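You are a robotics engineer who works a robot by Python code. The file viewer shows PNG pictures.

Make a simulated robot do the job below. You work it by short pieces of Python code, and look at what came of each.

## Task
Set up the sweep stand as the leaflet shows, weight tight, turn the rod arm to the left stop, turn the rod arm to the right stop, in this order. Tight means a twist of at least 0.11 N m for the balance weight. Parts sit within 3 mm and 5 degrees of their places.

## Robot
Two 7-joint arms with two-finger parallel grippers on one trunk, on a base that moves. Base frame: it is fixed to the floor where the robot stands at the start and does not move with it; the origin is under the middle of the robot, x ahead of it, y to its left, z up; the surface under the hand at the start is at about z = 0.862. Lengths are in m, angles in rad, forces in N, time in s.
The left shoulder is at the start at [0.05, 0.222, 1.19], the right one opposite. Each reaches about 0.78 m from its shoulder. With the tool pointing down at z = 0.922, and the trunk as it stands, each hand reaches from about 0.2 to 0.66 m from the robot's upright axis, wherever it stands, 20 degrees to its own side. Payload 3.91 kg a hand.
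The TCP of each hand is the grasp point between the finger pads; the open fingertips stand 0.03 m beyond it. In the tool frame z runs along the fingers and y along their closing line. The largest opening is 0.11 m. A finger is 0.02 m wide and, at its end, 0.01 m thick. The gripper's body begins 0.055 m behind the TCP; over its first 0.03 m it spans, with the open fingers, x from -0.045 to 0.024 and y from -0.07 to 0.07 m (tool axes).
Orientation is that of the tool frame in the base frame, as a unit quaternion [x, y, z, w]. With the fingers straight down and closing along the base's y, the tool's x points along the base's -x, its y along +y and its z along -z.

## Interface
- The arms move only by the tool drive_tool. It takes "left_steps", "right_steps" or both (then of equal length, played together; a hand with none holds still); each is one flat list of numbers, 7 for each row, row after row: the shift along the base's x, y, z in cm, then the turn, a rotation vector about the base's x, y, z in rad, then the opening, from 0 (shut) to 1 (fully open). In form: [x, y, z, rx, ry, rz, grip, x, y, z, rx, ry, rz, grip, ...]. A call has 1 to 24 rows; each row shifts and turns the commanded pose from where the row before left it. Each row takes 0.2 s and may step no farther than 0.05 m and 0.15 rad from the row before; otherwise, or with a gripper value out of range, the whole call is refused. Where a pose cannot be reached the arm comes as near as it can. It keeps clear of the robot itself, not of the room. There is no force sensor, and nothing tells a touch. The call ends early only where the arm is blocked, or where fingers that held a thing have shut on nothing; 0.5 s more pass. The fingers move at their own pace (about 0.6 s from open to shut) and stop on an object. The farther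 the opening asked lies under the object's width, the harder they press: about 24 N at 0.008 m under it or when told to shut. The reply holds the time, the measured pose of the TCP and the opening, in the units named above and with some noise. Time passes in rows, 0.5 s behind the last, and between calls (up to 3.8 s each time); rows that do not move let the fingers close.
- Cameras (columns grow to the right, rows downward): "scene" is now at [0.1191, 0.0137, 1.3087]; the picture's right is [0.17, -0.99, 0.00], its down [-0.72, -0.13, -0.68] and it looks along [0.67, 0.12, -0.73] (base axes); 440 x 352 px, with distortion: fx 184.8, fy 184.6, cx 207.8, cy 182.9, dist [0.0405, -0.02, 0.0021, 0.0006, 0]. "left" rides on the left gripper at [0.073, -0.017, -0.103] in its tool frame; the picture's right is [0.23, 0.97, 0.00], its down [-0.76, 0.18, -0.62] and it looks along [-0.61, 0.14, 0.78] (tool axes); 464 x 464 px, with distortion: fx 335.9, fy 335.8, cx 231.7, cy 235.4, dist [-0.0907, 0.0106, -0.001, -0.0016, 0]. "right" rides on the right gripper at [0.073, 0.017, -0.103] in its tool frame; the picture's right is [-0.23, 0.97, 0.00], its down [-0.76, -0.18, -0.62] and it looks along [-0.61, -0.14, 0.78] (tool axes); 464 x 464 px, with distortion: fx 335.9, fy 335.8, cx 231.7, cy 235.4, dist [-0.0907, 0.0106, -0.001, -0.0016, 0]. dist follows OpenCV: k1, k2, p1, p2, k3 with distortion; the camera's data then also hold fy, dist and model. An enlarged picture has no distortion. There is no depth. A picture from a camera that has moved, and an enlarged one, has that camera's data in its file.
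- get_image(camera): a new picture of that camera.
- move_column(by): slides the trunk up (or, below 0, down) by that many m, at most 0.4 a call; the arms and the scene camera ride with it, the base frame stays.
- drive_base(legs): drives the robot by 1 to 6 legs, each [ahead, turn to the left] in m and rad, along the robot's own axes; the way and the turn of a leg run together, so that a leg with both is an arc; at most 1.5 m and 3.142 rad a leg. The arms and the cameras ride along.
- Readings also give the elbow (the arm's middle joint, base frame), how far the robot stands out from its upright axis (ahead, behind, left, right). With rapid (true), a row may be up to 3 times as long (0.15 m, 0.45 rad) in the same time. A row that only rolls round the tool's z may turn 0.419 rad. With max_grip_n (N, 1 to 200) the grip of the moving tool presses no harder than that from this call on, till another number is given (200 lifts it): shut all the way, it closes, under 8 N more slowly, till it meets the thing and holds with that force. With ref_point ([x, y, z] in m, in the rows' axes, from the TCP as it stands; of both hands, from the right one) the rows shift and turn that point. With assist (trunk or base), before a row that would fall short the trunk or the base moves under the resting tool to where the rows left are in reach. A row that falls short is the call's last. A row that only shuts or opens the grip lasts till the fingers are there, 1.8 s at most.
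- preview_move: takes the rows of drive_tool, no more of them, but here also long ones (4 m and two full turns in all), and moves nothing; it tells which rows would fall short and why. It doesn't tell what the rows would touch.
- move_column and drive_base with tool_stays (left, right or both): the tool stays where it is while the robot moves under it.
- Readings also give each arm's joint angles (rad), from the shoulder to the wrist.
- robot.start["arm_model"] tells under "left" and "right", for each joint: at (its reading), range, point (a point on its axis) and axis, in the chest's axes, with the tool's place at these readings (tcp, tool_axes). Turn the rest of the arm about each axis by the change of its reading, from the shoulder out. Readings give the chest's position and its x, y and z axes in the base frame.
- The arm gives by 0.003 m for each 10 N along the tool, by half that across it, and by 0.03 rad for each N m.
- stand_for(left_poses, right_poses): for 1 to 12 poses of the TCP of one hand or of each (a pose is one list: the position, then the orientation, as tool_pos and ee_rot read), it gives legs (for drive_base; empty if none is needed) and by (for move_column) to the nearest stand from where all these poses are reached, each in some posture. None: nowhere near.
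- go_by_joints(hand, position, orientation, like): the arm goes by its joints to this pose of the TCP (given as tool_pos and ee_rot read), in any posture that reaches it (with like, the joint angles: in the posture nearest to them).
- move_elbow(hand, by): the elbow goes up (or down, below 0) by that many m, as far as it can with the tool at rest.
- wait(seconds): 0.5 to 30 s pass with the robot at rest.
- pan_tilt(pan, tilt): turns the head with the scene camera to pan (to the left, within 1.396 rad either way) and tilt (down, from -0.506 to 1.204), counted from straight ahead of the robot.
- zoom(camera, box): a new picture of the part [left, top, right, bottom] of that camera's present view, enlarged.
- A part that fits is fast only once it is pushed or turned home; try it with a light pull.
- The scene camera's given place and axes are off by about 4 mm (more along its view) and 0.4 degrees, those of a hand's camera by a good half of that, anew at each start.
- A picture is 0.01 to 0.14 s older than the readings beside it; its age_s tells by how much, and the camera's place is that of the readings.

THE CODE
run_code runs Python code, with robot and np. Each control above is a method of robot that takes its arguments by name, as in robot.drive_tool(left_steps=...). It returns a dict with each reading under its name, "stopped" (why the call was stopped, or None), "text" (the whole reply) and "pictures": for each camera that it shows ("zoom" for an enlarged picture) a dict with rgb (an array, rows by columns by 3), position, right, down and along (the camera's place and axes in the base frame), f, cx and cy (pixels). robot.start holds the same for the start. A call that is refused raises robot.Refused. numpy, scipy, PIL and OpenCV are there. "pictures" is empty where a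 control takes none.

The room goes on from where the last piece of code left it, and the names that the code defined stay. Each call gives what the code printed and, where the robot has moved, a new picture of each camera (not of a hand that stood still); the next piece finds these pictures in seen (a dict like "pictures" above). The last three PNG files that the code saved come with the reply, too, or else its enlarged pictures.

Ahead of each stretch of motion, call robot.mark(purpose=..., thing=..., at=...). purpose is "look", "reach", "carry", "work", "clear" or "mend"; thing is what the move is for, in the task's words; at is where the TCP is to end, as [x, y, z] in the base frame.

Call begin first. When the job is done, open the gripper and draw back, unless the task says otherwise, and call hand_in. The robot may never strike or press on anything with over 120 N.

Request:
begin()

```text
The code runs in /workdir/runs/start0.
time_s: 0.0
left_tool_pos: [0.2666, 0.3029, 1.1624]
left_ee_rot: [0.0, 1.0, 0.0, 0.0]
left_opening: 0.1099
left_joint angles: [0.152, 1.995, 0.333, 2.278, -0.934, 1.639, -2.372]
left_elbow: [0.0482, 0.4917, 1.3195]
right_tool_pos: [0.4629, -0.0604, 1.1624]
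right_ee_rot: [0.0, 1.0, -0.001, 0.0]
right_opening: 0.11
right_joint angles: [1.923, 0.34, -1.536, 1.412, -1.262, 1.77, -2.033]
right_elbow: [0.318, -0.3039, 1.2892]
trunk travel left (down, up): [-0.432, 0.05]
robot x, y, heading: [0.0008, 0.0007, -0.004]
stands out: [0.507, 0.293, 0.564, 0.364]
chest position: [-0.0005, 0.0001, 1.191]
chest axes: [[1.0, 0.0, 0.0], [0.0, 1.0, 0.0], [0.0, 0.0, 1.0]]
head pan, tilt: [0.173, 0.824]
at 0 s; pictures: scene, right, left
```

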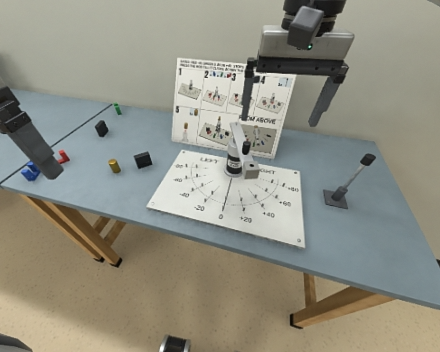

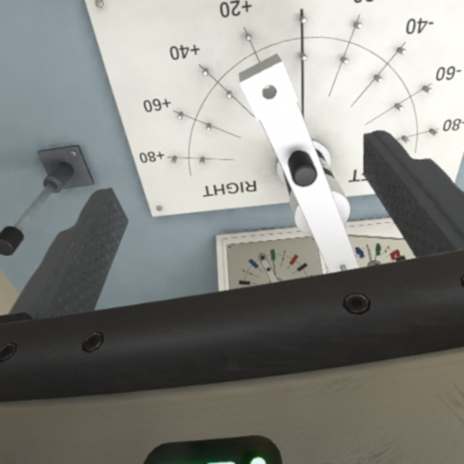

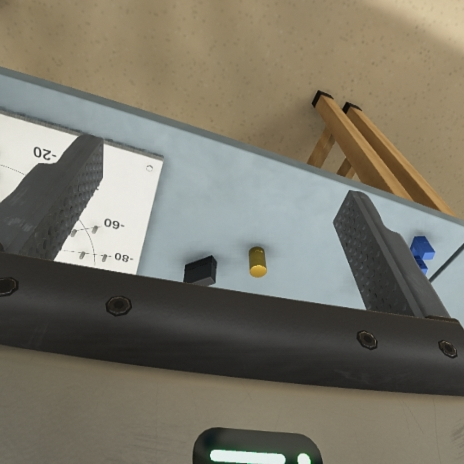

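```python
from PIL import Image
import cv2
def save(p,name):
    Image.fromarray(np.asarray(p['rgb']).astype(np.uint8)).save(name)
print(robot.start.keys())
r=robot.zoom(camera='scene',box=[165,50,305,165])
print(r['text']); 
z1=r['pictures']['zoom']; print({k:(v if k!='rgb' else v.shape) for k,v in z1.items()})
r=robot.zoom(camera='scene',box=[0,80,170,200]);z2=r['pictures']['zoom']
r=robot.zoom(camera='scene',box=[140,110,320,255]);z3=r['pictures']['zoom']
```

```text
dict_keys(['stopped', 'text', 'time_s', 'left_tool_pos', 'left_ee_rot', 'left_opening', 'left_joint angles', 'left_elbow', 'right_tool_pos', 'right_ee_rot', 'right_opening', 'right_joint angles', 'right_elbow', 'trunk travel left (down, up)', 'robot x, y, heading', 'stands out', 'chest position', 'chest axes', 'head pan, tilt', 'pictures', 'arm_model'])
3.08 times; it has an f, cx and cy of its own
{'position': array([0.1191, 0.0137, 1.3087]), 'right': array([ 0.1716, -0.9852,  0.    ]), 'down': array([-0.7229, -0.1259, -0.6794]), 'along': array([ 0.6693,  0.1166, -0.7338]), 'f': 570.1, 'cx': 137.5, 'cy': 405.5, 'age_s': 0.089, 'rgb': (351, 440, 3)}
at 0 s; pictures: 002_zoom.png, 003_zoom.png, 004_zoom.png
```

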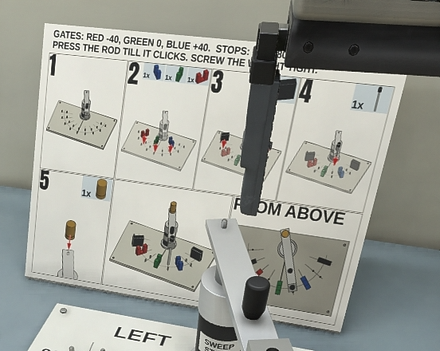

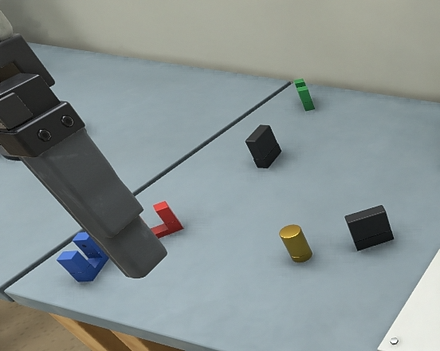

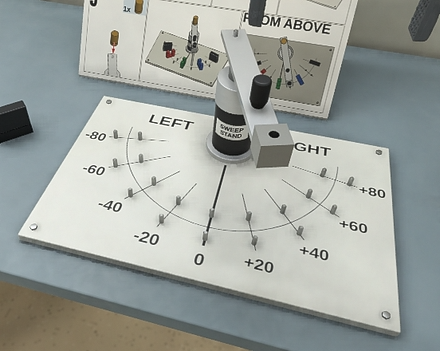

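```python
def zs(cam,box,name,scale=2):
    r=robot.zoom(camera=cam,box=box);p=r['pictures']['zoom']
    im=Image.fromarray(np.asarray(p['rgb']).astype(np.uint8))
    im=im.resize((im.width*scale,im.height*scale),Image.LANCZOS); im.save(name)
    return p
a=zs('scene',[170,52,243,110],'a.png')
b=zs('scene',[225,55,298,113],'b.png')
c=zs('scene',[310,145,390,215],'c.png')
```

```text
at 0 s; pictures: a.png, b.png, c.png
```

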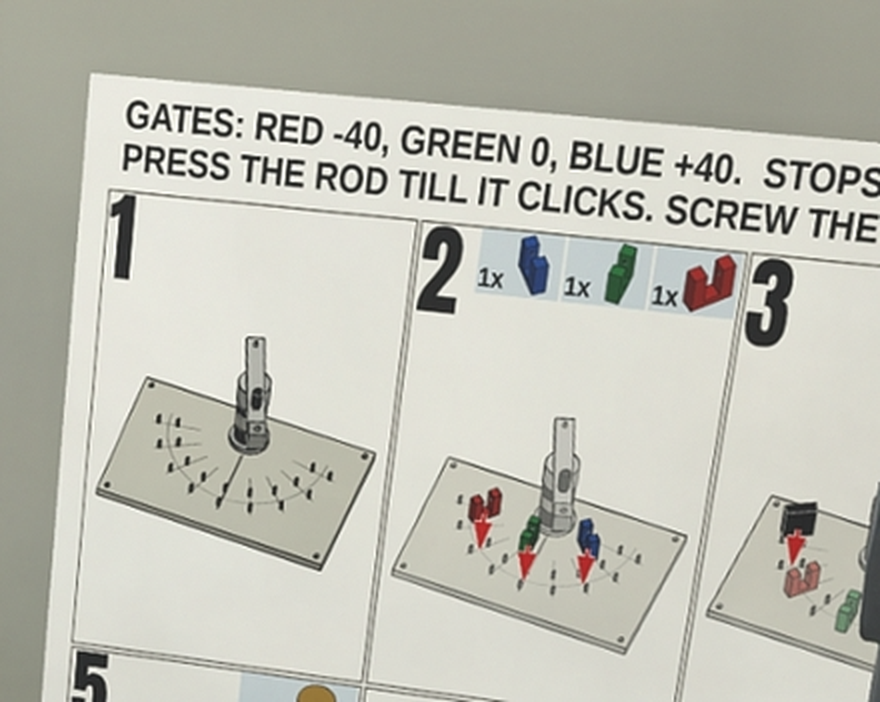

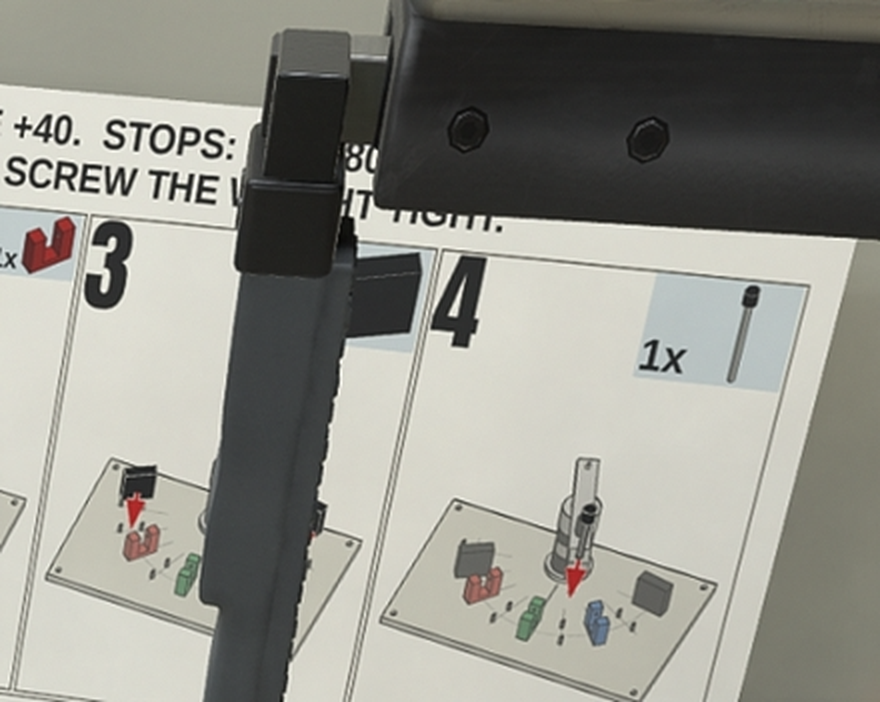

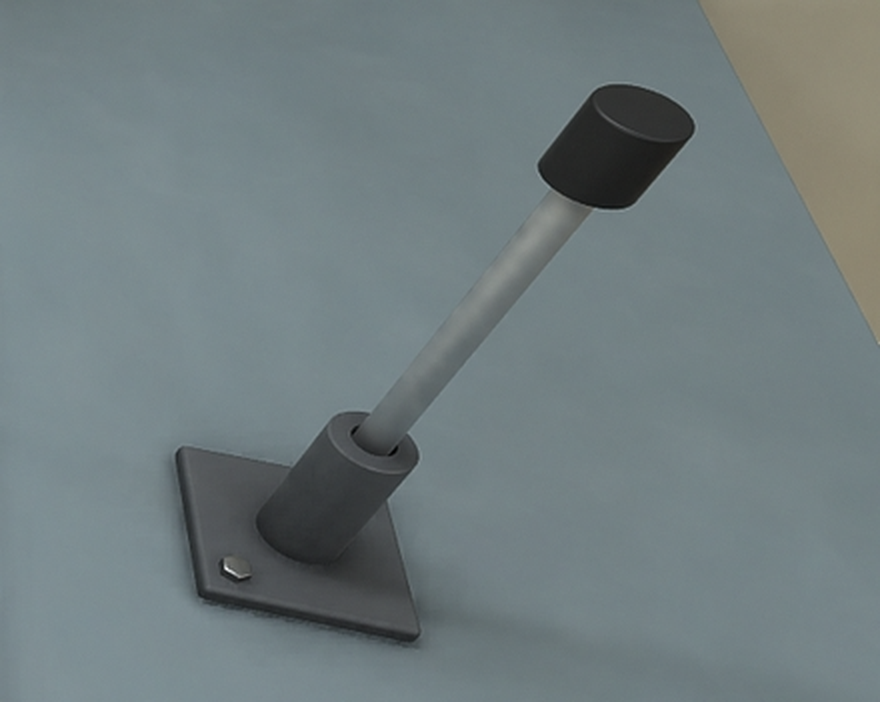

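```python
a=zs('scene',[170,100,243,158],'a.png')
b=zs('scene',[225,105,298,163],'b.png')
c=zs('right',[200,215,420,300],'c.png')
```

```text
at 0 s; pictures: a.png, b.png, c.png
```

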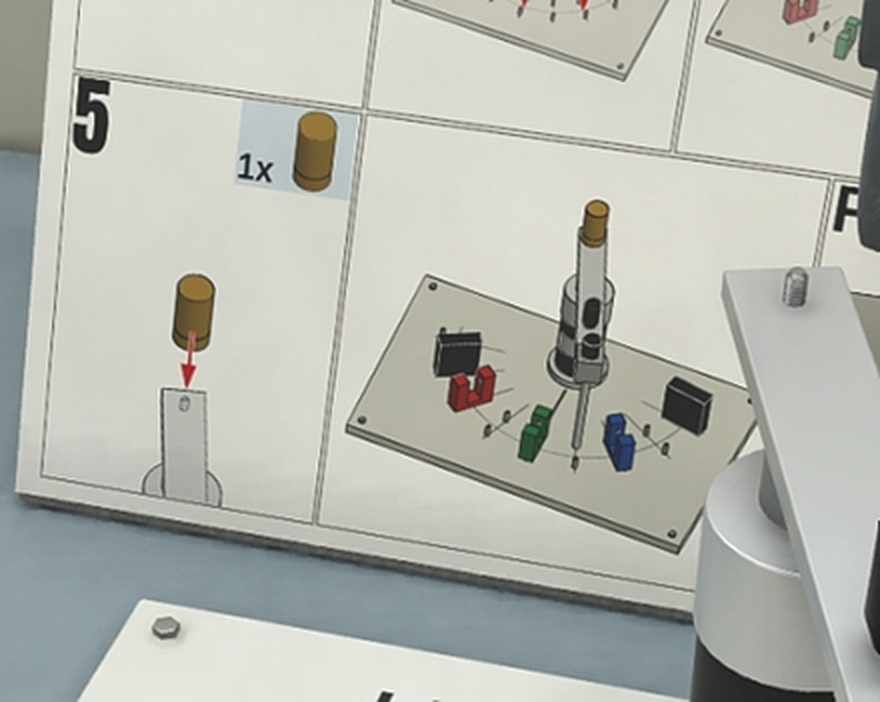

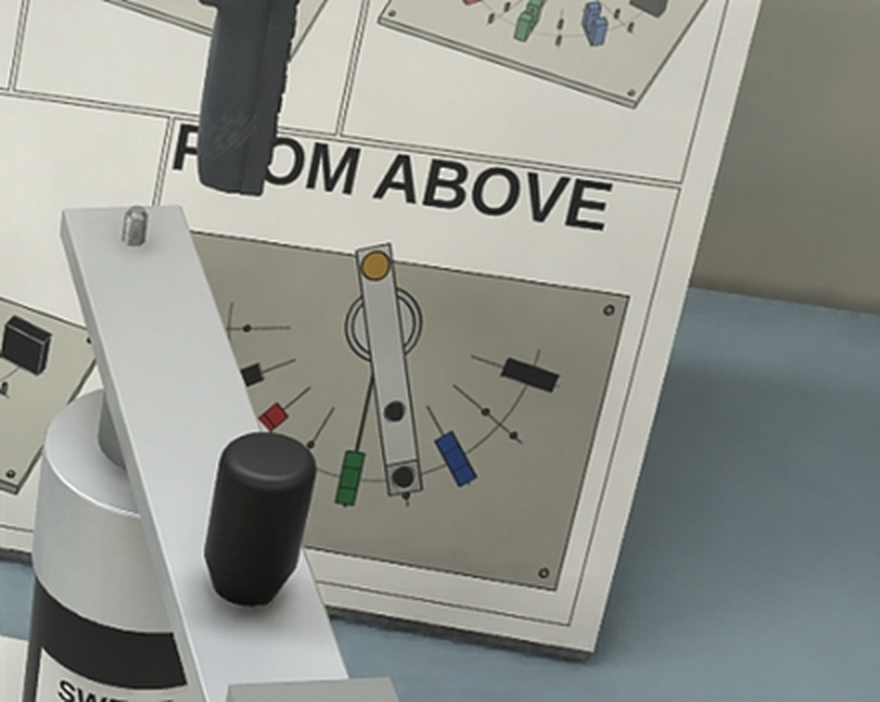

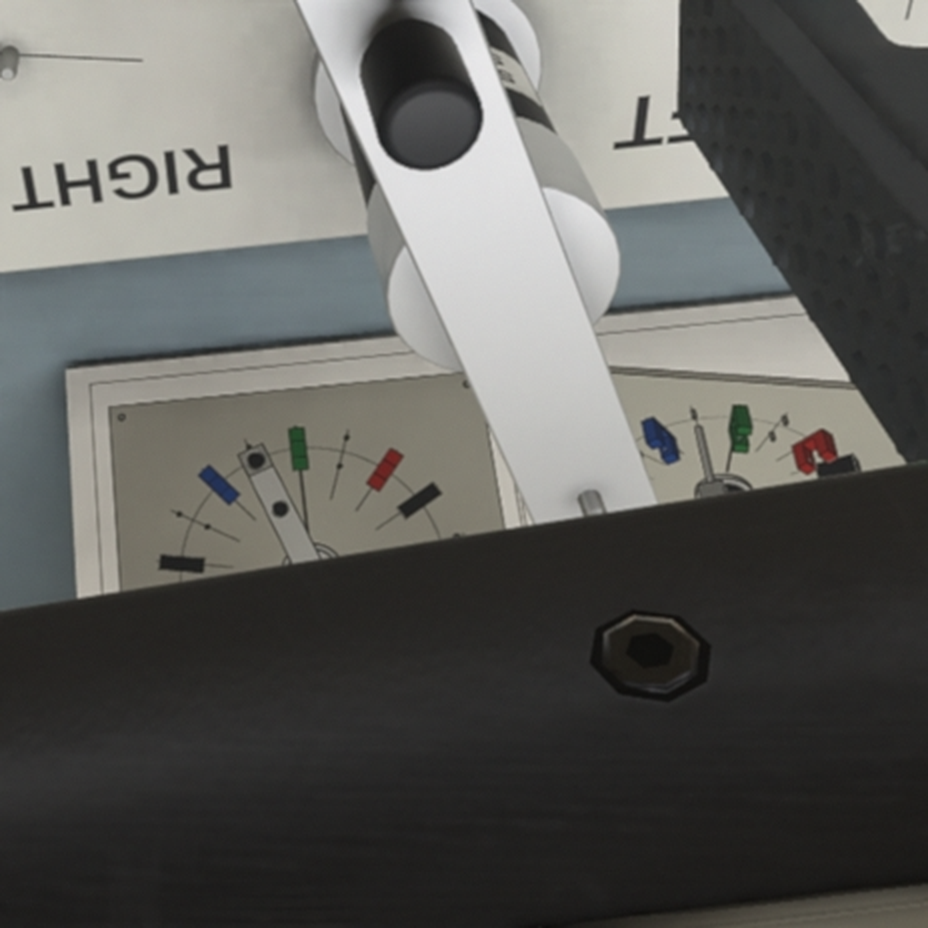

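```python
def ray(p,u,v):
    d=np.array(p['along'])+np.array(p['right'])*(u-p['cx'])/p['f']+np.array(p['down'])*(v-p['cy'])/p.get('fy',p['f'])
    return np.array(p['position']),d/np.linalg.norm(d)
def undist(p,u,v):
    if 'dist' in p:
        K=np.array([[p['f'],0,p['cx']],[0,p.get('fy',p['f']),p['cy']],[0,0,1]])
        q=cv2.undistortPoints(np.array([[[u,v]]],float),K,np.array(p['dist'],float),P=K)[0,0]
        return q
    return np.array([u,v],float)
def onz(p,u,v,z,s=1):
    if s!=1: u=(u+.5)/s-.5; v=(v+.5)/s-.5
    u,v=undist(p,u,v)
    o,d=ray(p,u,v); return o+d*(z-o[2])/d[2]
def proj(p,X,s=1):
    X=np.atleast_2d(X)-np.array(p['position'])
    c=np.stack([X@np.array(p['right']),X@np.array(p['down']),X@np.array(p['along'])],1)
    x=c[:,0]/c[:,2];y=c[:,1]/c[:,2]
    if 'dist' in p:
        k1,k2,p1,p2,k3=p['dist'];r2=x*x+y*y;k=1+k1*r2+k2*r2*r2+k3*r2**3
        x,y=x*k+2*p1*x*y+p2*(r2+2*x*x),y*k+p1*(r2+2*y*y)+2*p2*x*y
    uv=np.stack([x*p['f']+p['cx'],y*p.get('fy',p['f'])+p['cy']],1)
    return (uv+.5)*s-.5
def tri(obs):
    A=np.zeros((3,3));b=np.zeros(3);R=[]
    for p,u,v,s in obs:
        if s!=1: u=(u+.5)/s-.5; v=(v+.5)/s-.5
        u,v=undist(p,u,v);o,d=ray(p,u,v);M=np.eye(3)-np.outer(d,d);A+=M;b+=M@o;R.append((o,M))
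    X=np.linalg.solve(A,b)
    return X,[round(float(np.linalg.norm(M@(X-o))),4) for o,M in R]
np.set_printoptions(precision=4,suppress=True)
for k,p in robot.start['pictures'].items(): print(k,{k:(v if k!='rgb' else v.shape) for k,v in p.items()})
print(robot.start['arm_model'])
s_w=zs('scene',[95,135,168,193],'a.png')
s_g=zs('scene',[75,92,148,150],'b.png')
s_b=zs('scene',[10,135,83,193],'c.png')
```

```text
scene {'position': array([0.1191, 0.0137, 1.3087]), 'right': array([ 0.1716, -0.9852,  0.    ]), 'down': array([-0.7229, -0.1259, -0.6794]), 'along': array([ 0.6693,  0.1166, -0.7338]), 'f': 184.8, 'cx': 207.8, 'cy': 182.9, 'fy': 184.6, 'dist': array([ 0.0405, -0.02  ,  0.0021,  0.0006,  0.    ]), 'model': 'radial', 'age_s': 0.089, 'rgb': (352, 440, 3)}
right {'position': array([ 0.3883, -0.0428,  1.2651]), 'right': array([ 0.2261,  0.9741, -0.0001]), 'down': array([ 0.7613, -0.1767,  0.6239]), 'along': array([ 0.6078, -0.1412, -0.7815]), 'f': 335.9, 'cx': 231.7, 'cy': 235.4, 'fy': 335.8, 'dist': array([-0.0907,  0.0106, -0.001 , -0.0016,  0.    ]), 'model': 'radial', 'age_s': 0.083, 'rgb': (464, 464, 3)}
left {'position': array([0.1944, 0.2857, 1.2645]), 'right': array([-0.2272,  0.9738,  0.0008]), 'down': array([0.762 , 0.1773, 0.6228]), 'along': array([ 0.6064,  0.1421, -0.7824]), 'f': 335.9, 'cx': 231.7, 'cy': 235.4, 'fy': 335.8, 'dist': array([-0.0907,  0.0106, -0.001 , -0.0016,  0.    ]), 'model': 'radial', 'age_s': 0.09, 'rgb': (464, 464, 3)}
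{'left': {'at': [0.15184, 1.99456, 0.33283, 2.27678, -0.9341, 1.63956, -2.37225], 'range': [[-1.15192, 2.96706], [-0.40143, 2.56563], [-2.56563, 2.56563], [0.03491, 2.51327], [-2.86234, 2.86234], [-2.00713, 2.00713], [-3.00197, 3.00197]], 'point': [[0.05, 0.1578, 0.0], [0.05, 0.2222, 0.0], [0.0444, 0.3036, 0.0363], [0.0493, 0.4908, 0.1297], [0.126, 0.439, 0.1479], [0.2664, 0.3032, 0.1615], [0.2664, 0.3032, 0.1065]], 'axis': [[0.0, -1.0, 0.0], [0.9885, 0.0, 0.1512], [0.0622, -0.9115, -0.4065], [0.4532, 0.3887, -0.8022], [-0.717, 0.6936, -0.069], [0.6953, 0.7187, -0.0001], [-0.0002, 0.0003, 1.0]], 'slides': [False, False, False, False, False, False, False], 'tcp': [0.2664, 0.3031, -0.0285], 'tool_axes': [[-1.0, -0.0005, -0.0002], [-0.0005, 1.0, -0.0003], [0.0002, -0.0003, -1.0]]}, 'right': {'at': [1.923, 0.34086, -1.53589, 1.41232, -1.2624, 1.76941, -2.03296], 'range': [[-1.15192, 2.96706], [-0.40143, 2.56563], [-2.56563, 2.56563], [0.03491, 2.51327], [-2.86234, 2.86234], [-2.00713, 2.00713], [-3.00197, 3.00197]], 'point': [[0.05, -0.1578, 0.0], [0.05, -0.2222, 0.0], [0.129, -0.2521, 0.029], [0.3193, -0.3029, 0.0997], [0.3761, -0.2316, 0.1239], [0.4617, -0.0598, 0.1625], [0.4618, -0.0597, 0.1075]], 'axis': [[0.0, -1.0, 0.0], [0.3449, 0.0, -0.9386], [0.8846, -0.3342, 0.3251], [-0.3557, -0.0329, 0.934], [0.4372, 0.8774, 0.1974], [-0.895, 0.446, -0.0001], [0.0001, 0.0, -1.0]], 'slides': [False, False, False, False, False, False, False], 'tcp': [0.4618, -0.0597, -0.0275], 'tool_axes': [[-1.0, 0.0002, -0.0001], [0.0002, 1.0, 0.0], [0.0001, 0.0, -1.0]]}}
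at 0 s; pictures: a.png, b.png, c.png
```

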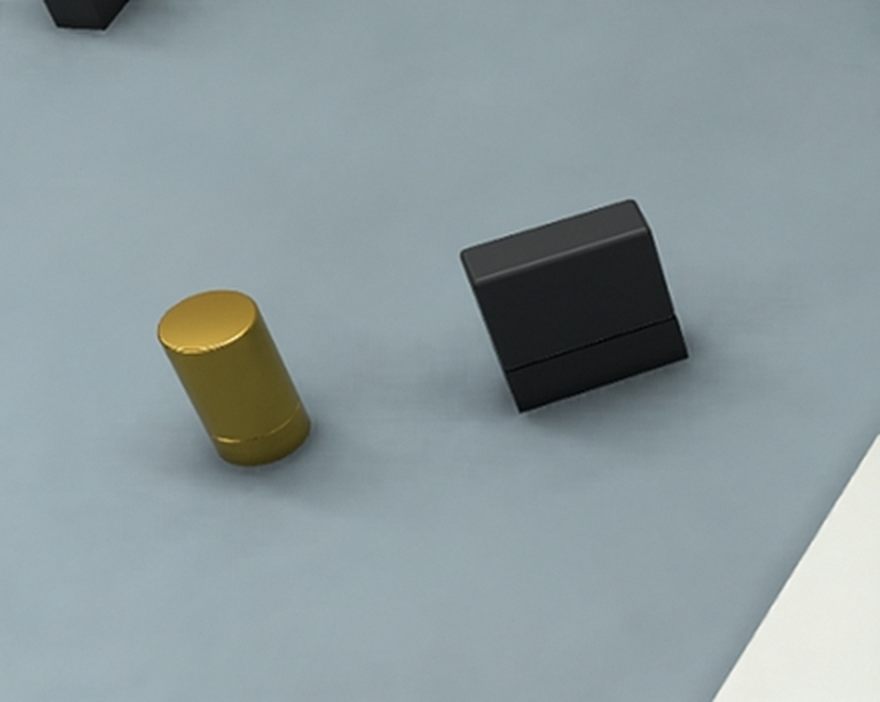

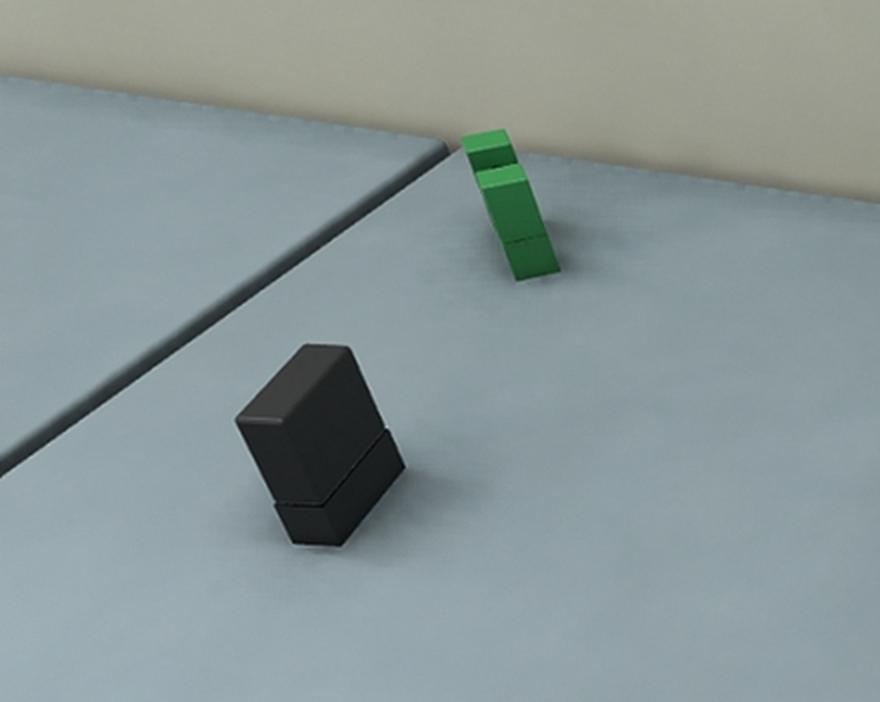

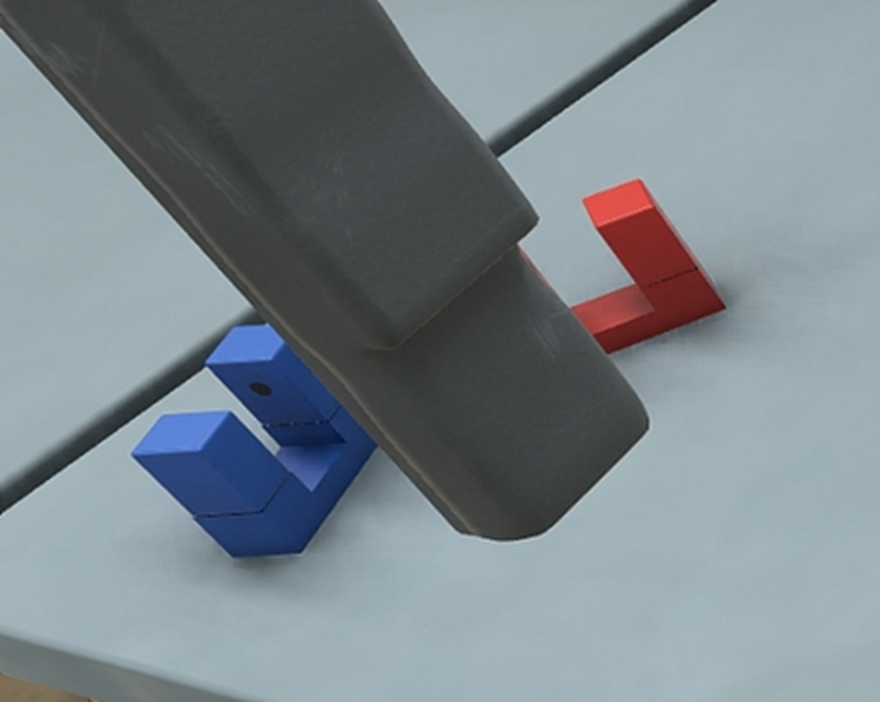

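```python
l_w=zs('left',[175,215,285,325],'a.png')
l_b=zs('left',[384,215,464,295],'b.png')
l_p=zs('left',[10,130,170,290],'c.png')
```

```text
at 0 s; pictures: a.png, b.png, c.png
```

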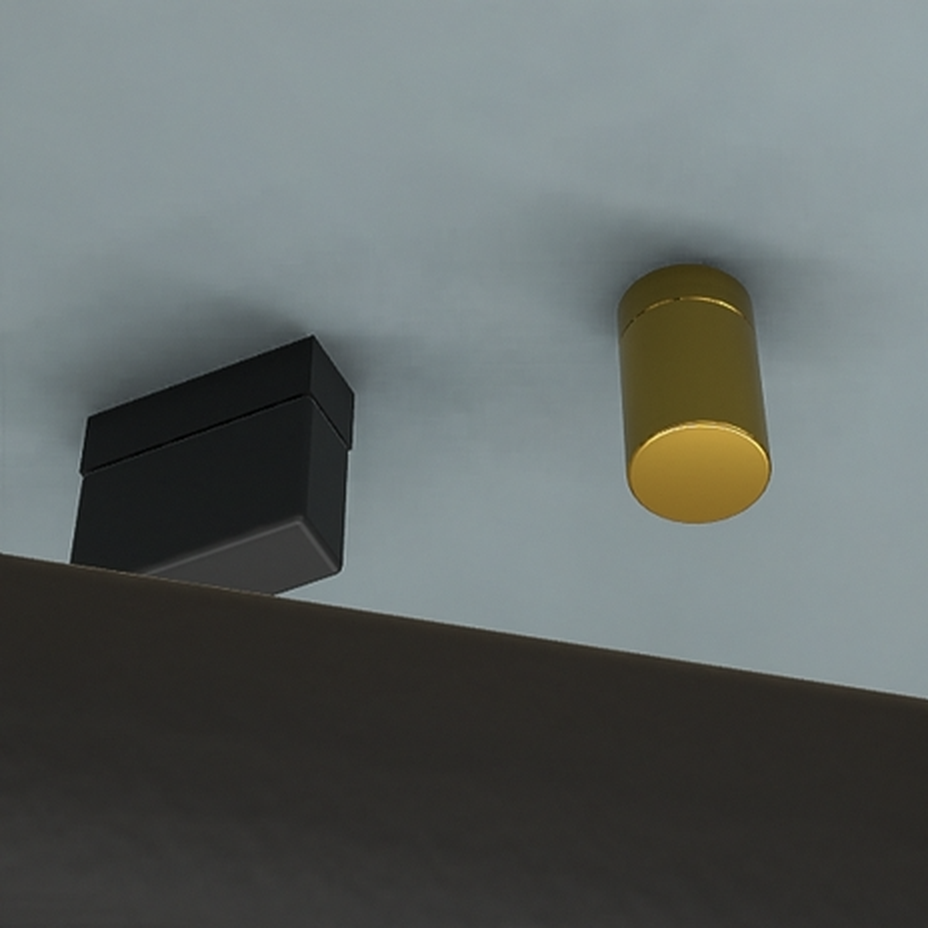

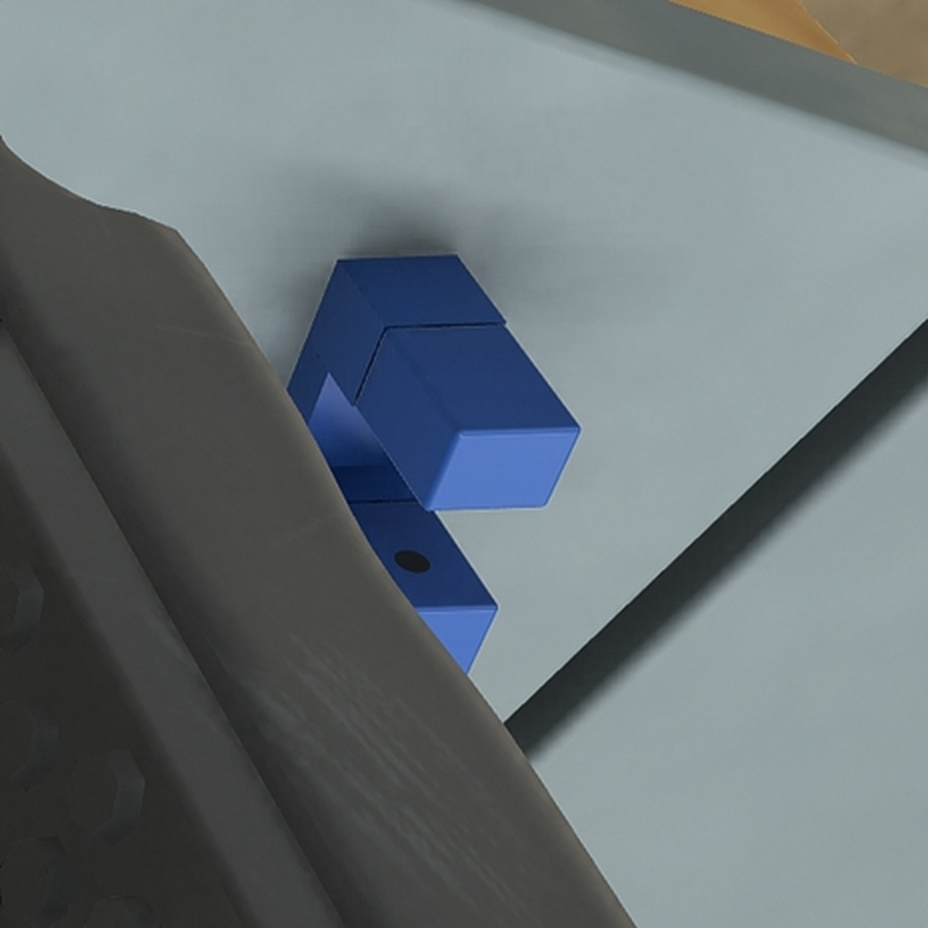

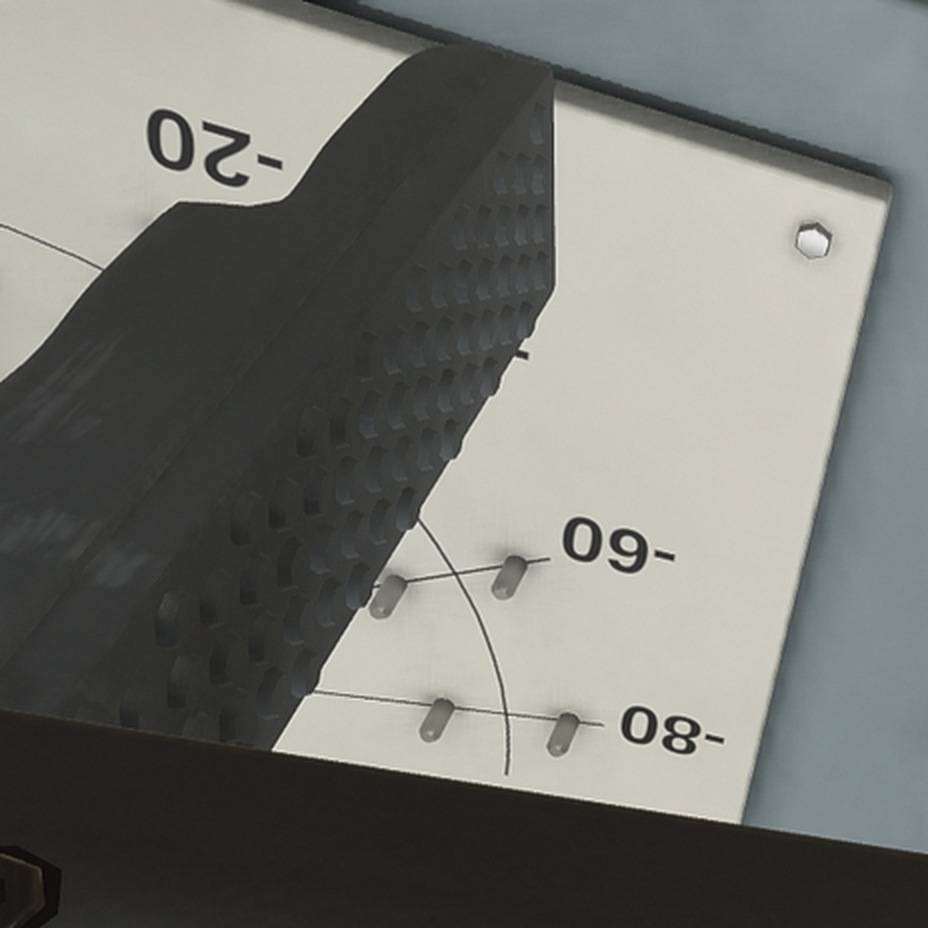

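```python
s_p1=zs('scene',[143,152,216,212],'a.png')
s_p2=zs('scene',[190,160,263,218],'b.png')
s_p3=zs('scene',[235,160,308,218],'c.png')
```

```text
at 0 s; pictures: a.png, b.png, c.png
```

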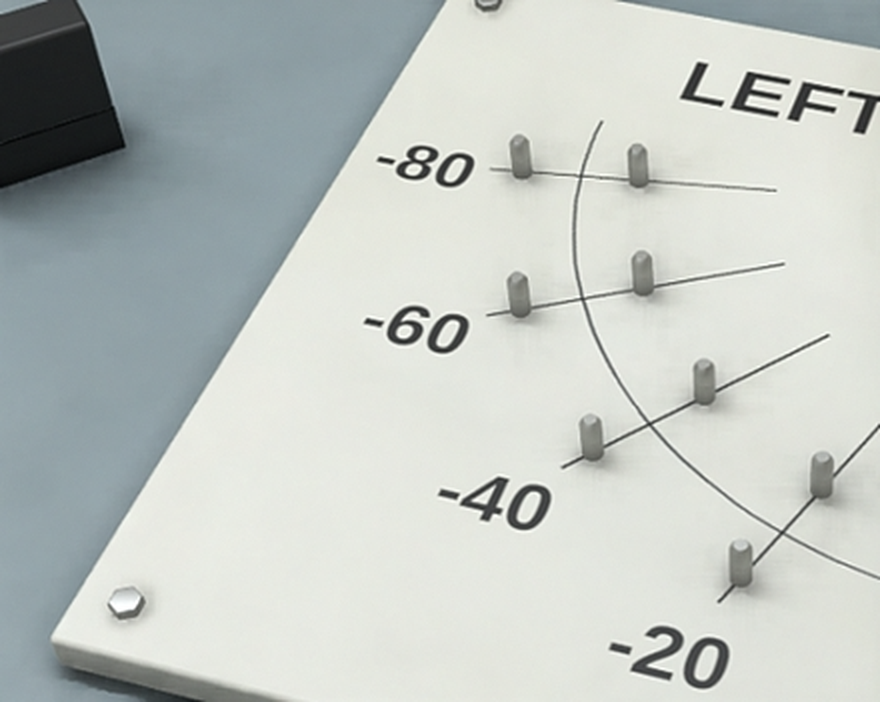

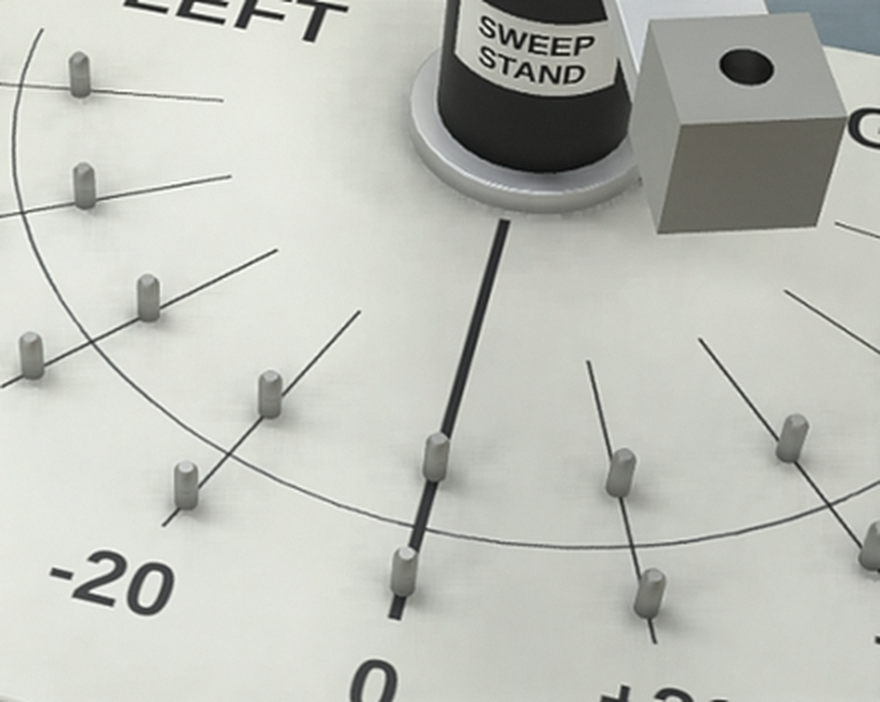

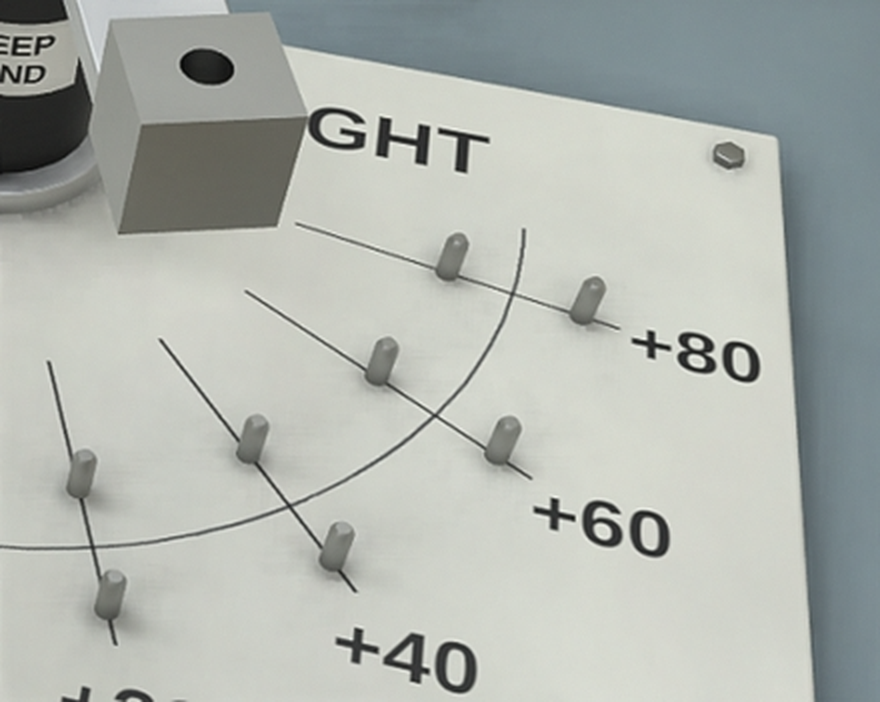

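```python
r_p1=zs('right',[140,60,300,220],'a.png')
r_p2=zs('right',[225,0,385,160],'b.png')
r_p3=zs('right',[300,0,460,160],'c.png')
```

```text
at 0 s; pictures: a.png, b.png, c.png
```

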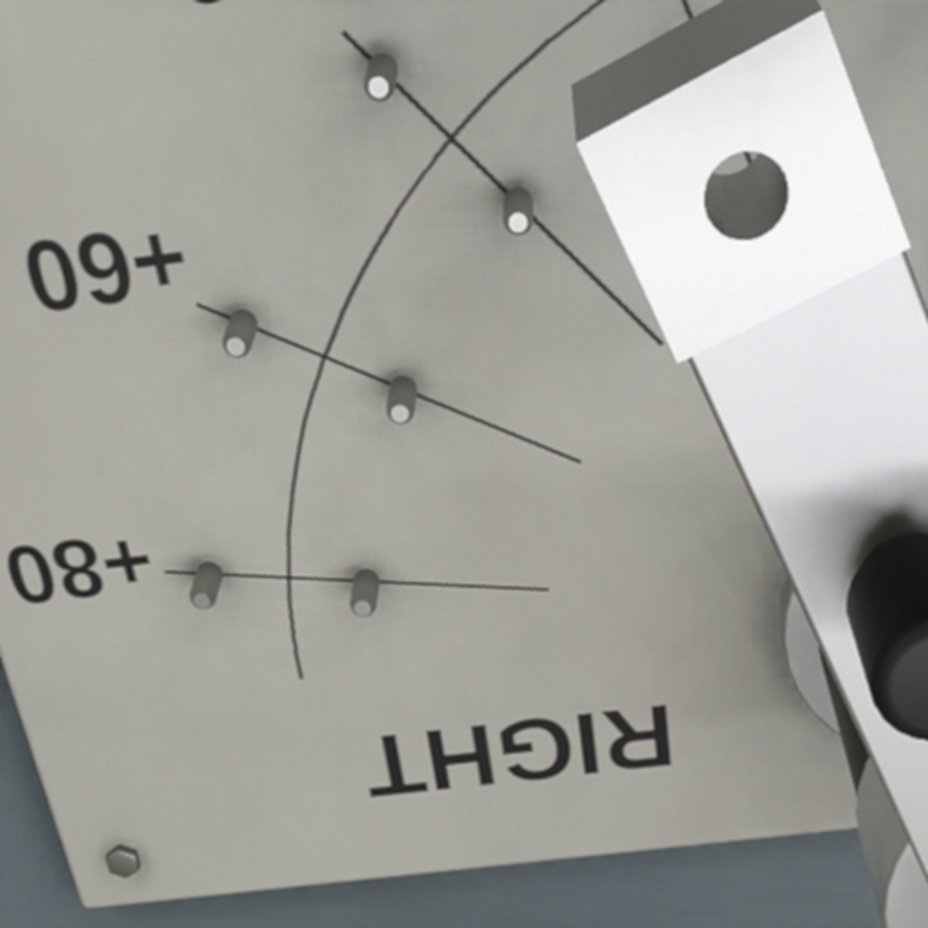

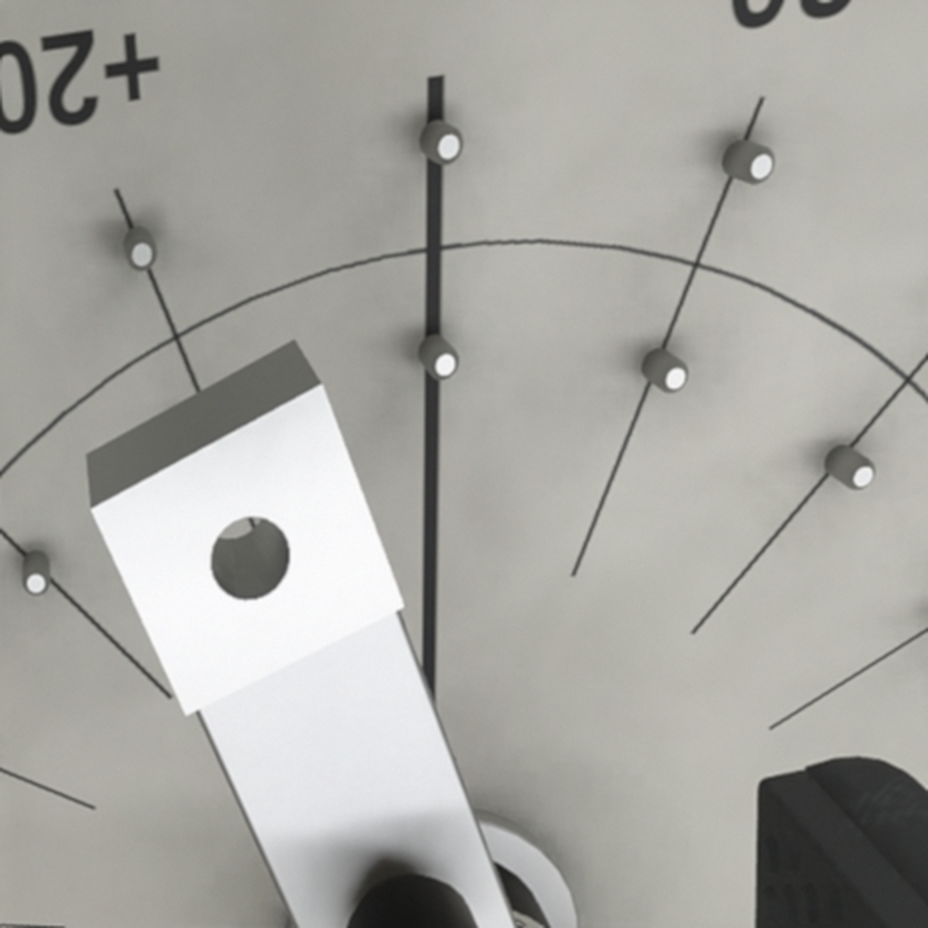

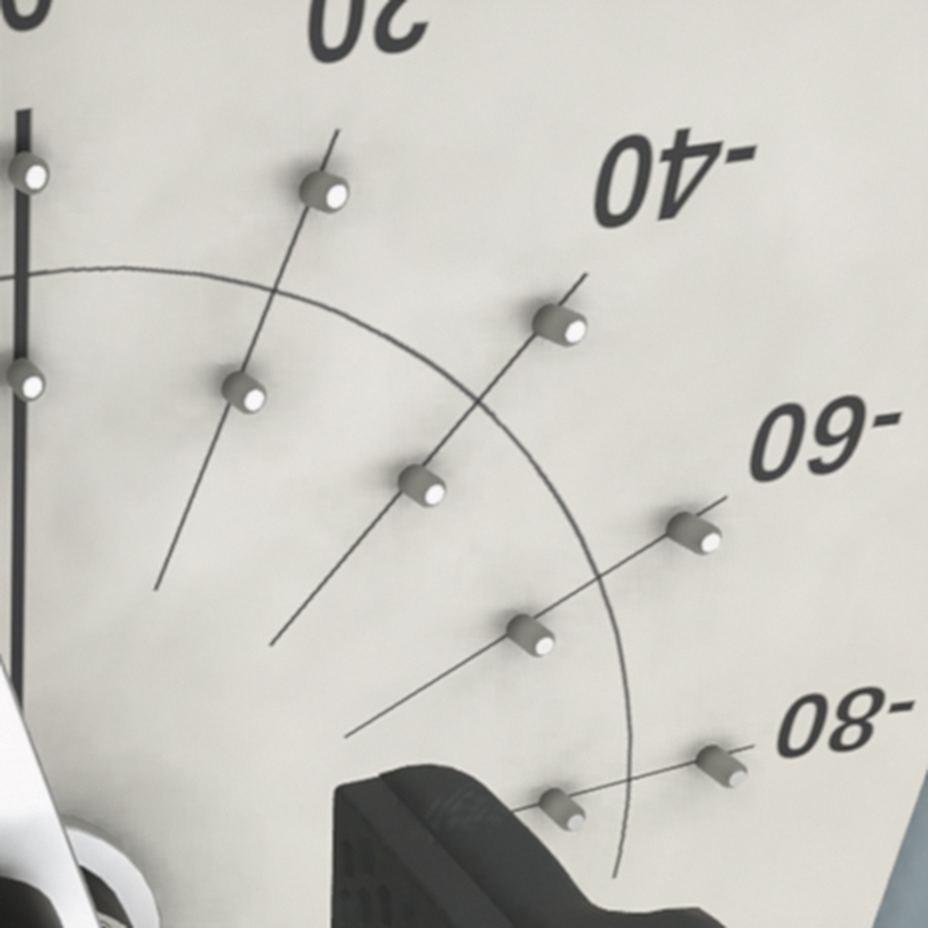

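```python
s_a=zs('scene',[200,118,280,182],'a.png')
r_a=zs('right',[255,140,395,280],'b.png')
r_r=zs('right',[0,135,125,260],'c.png')
```

```text
at 0 s; pictures: a.png, b.png, c.png
```

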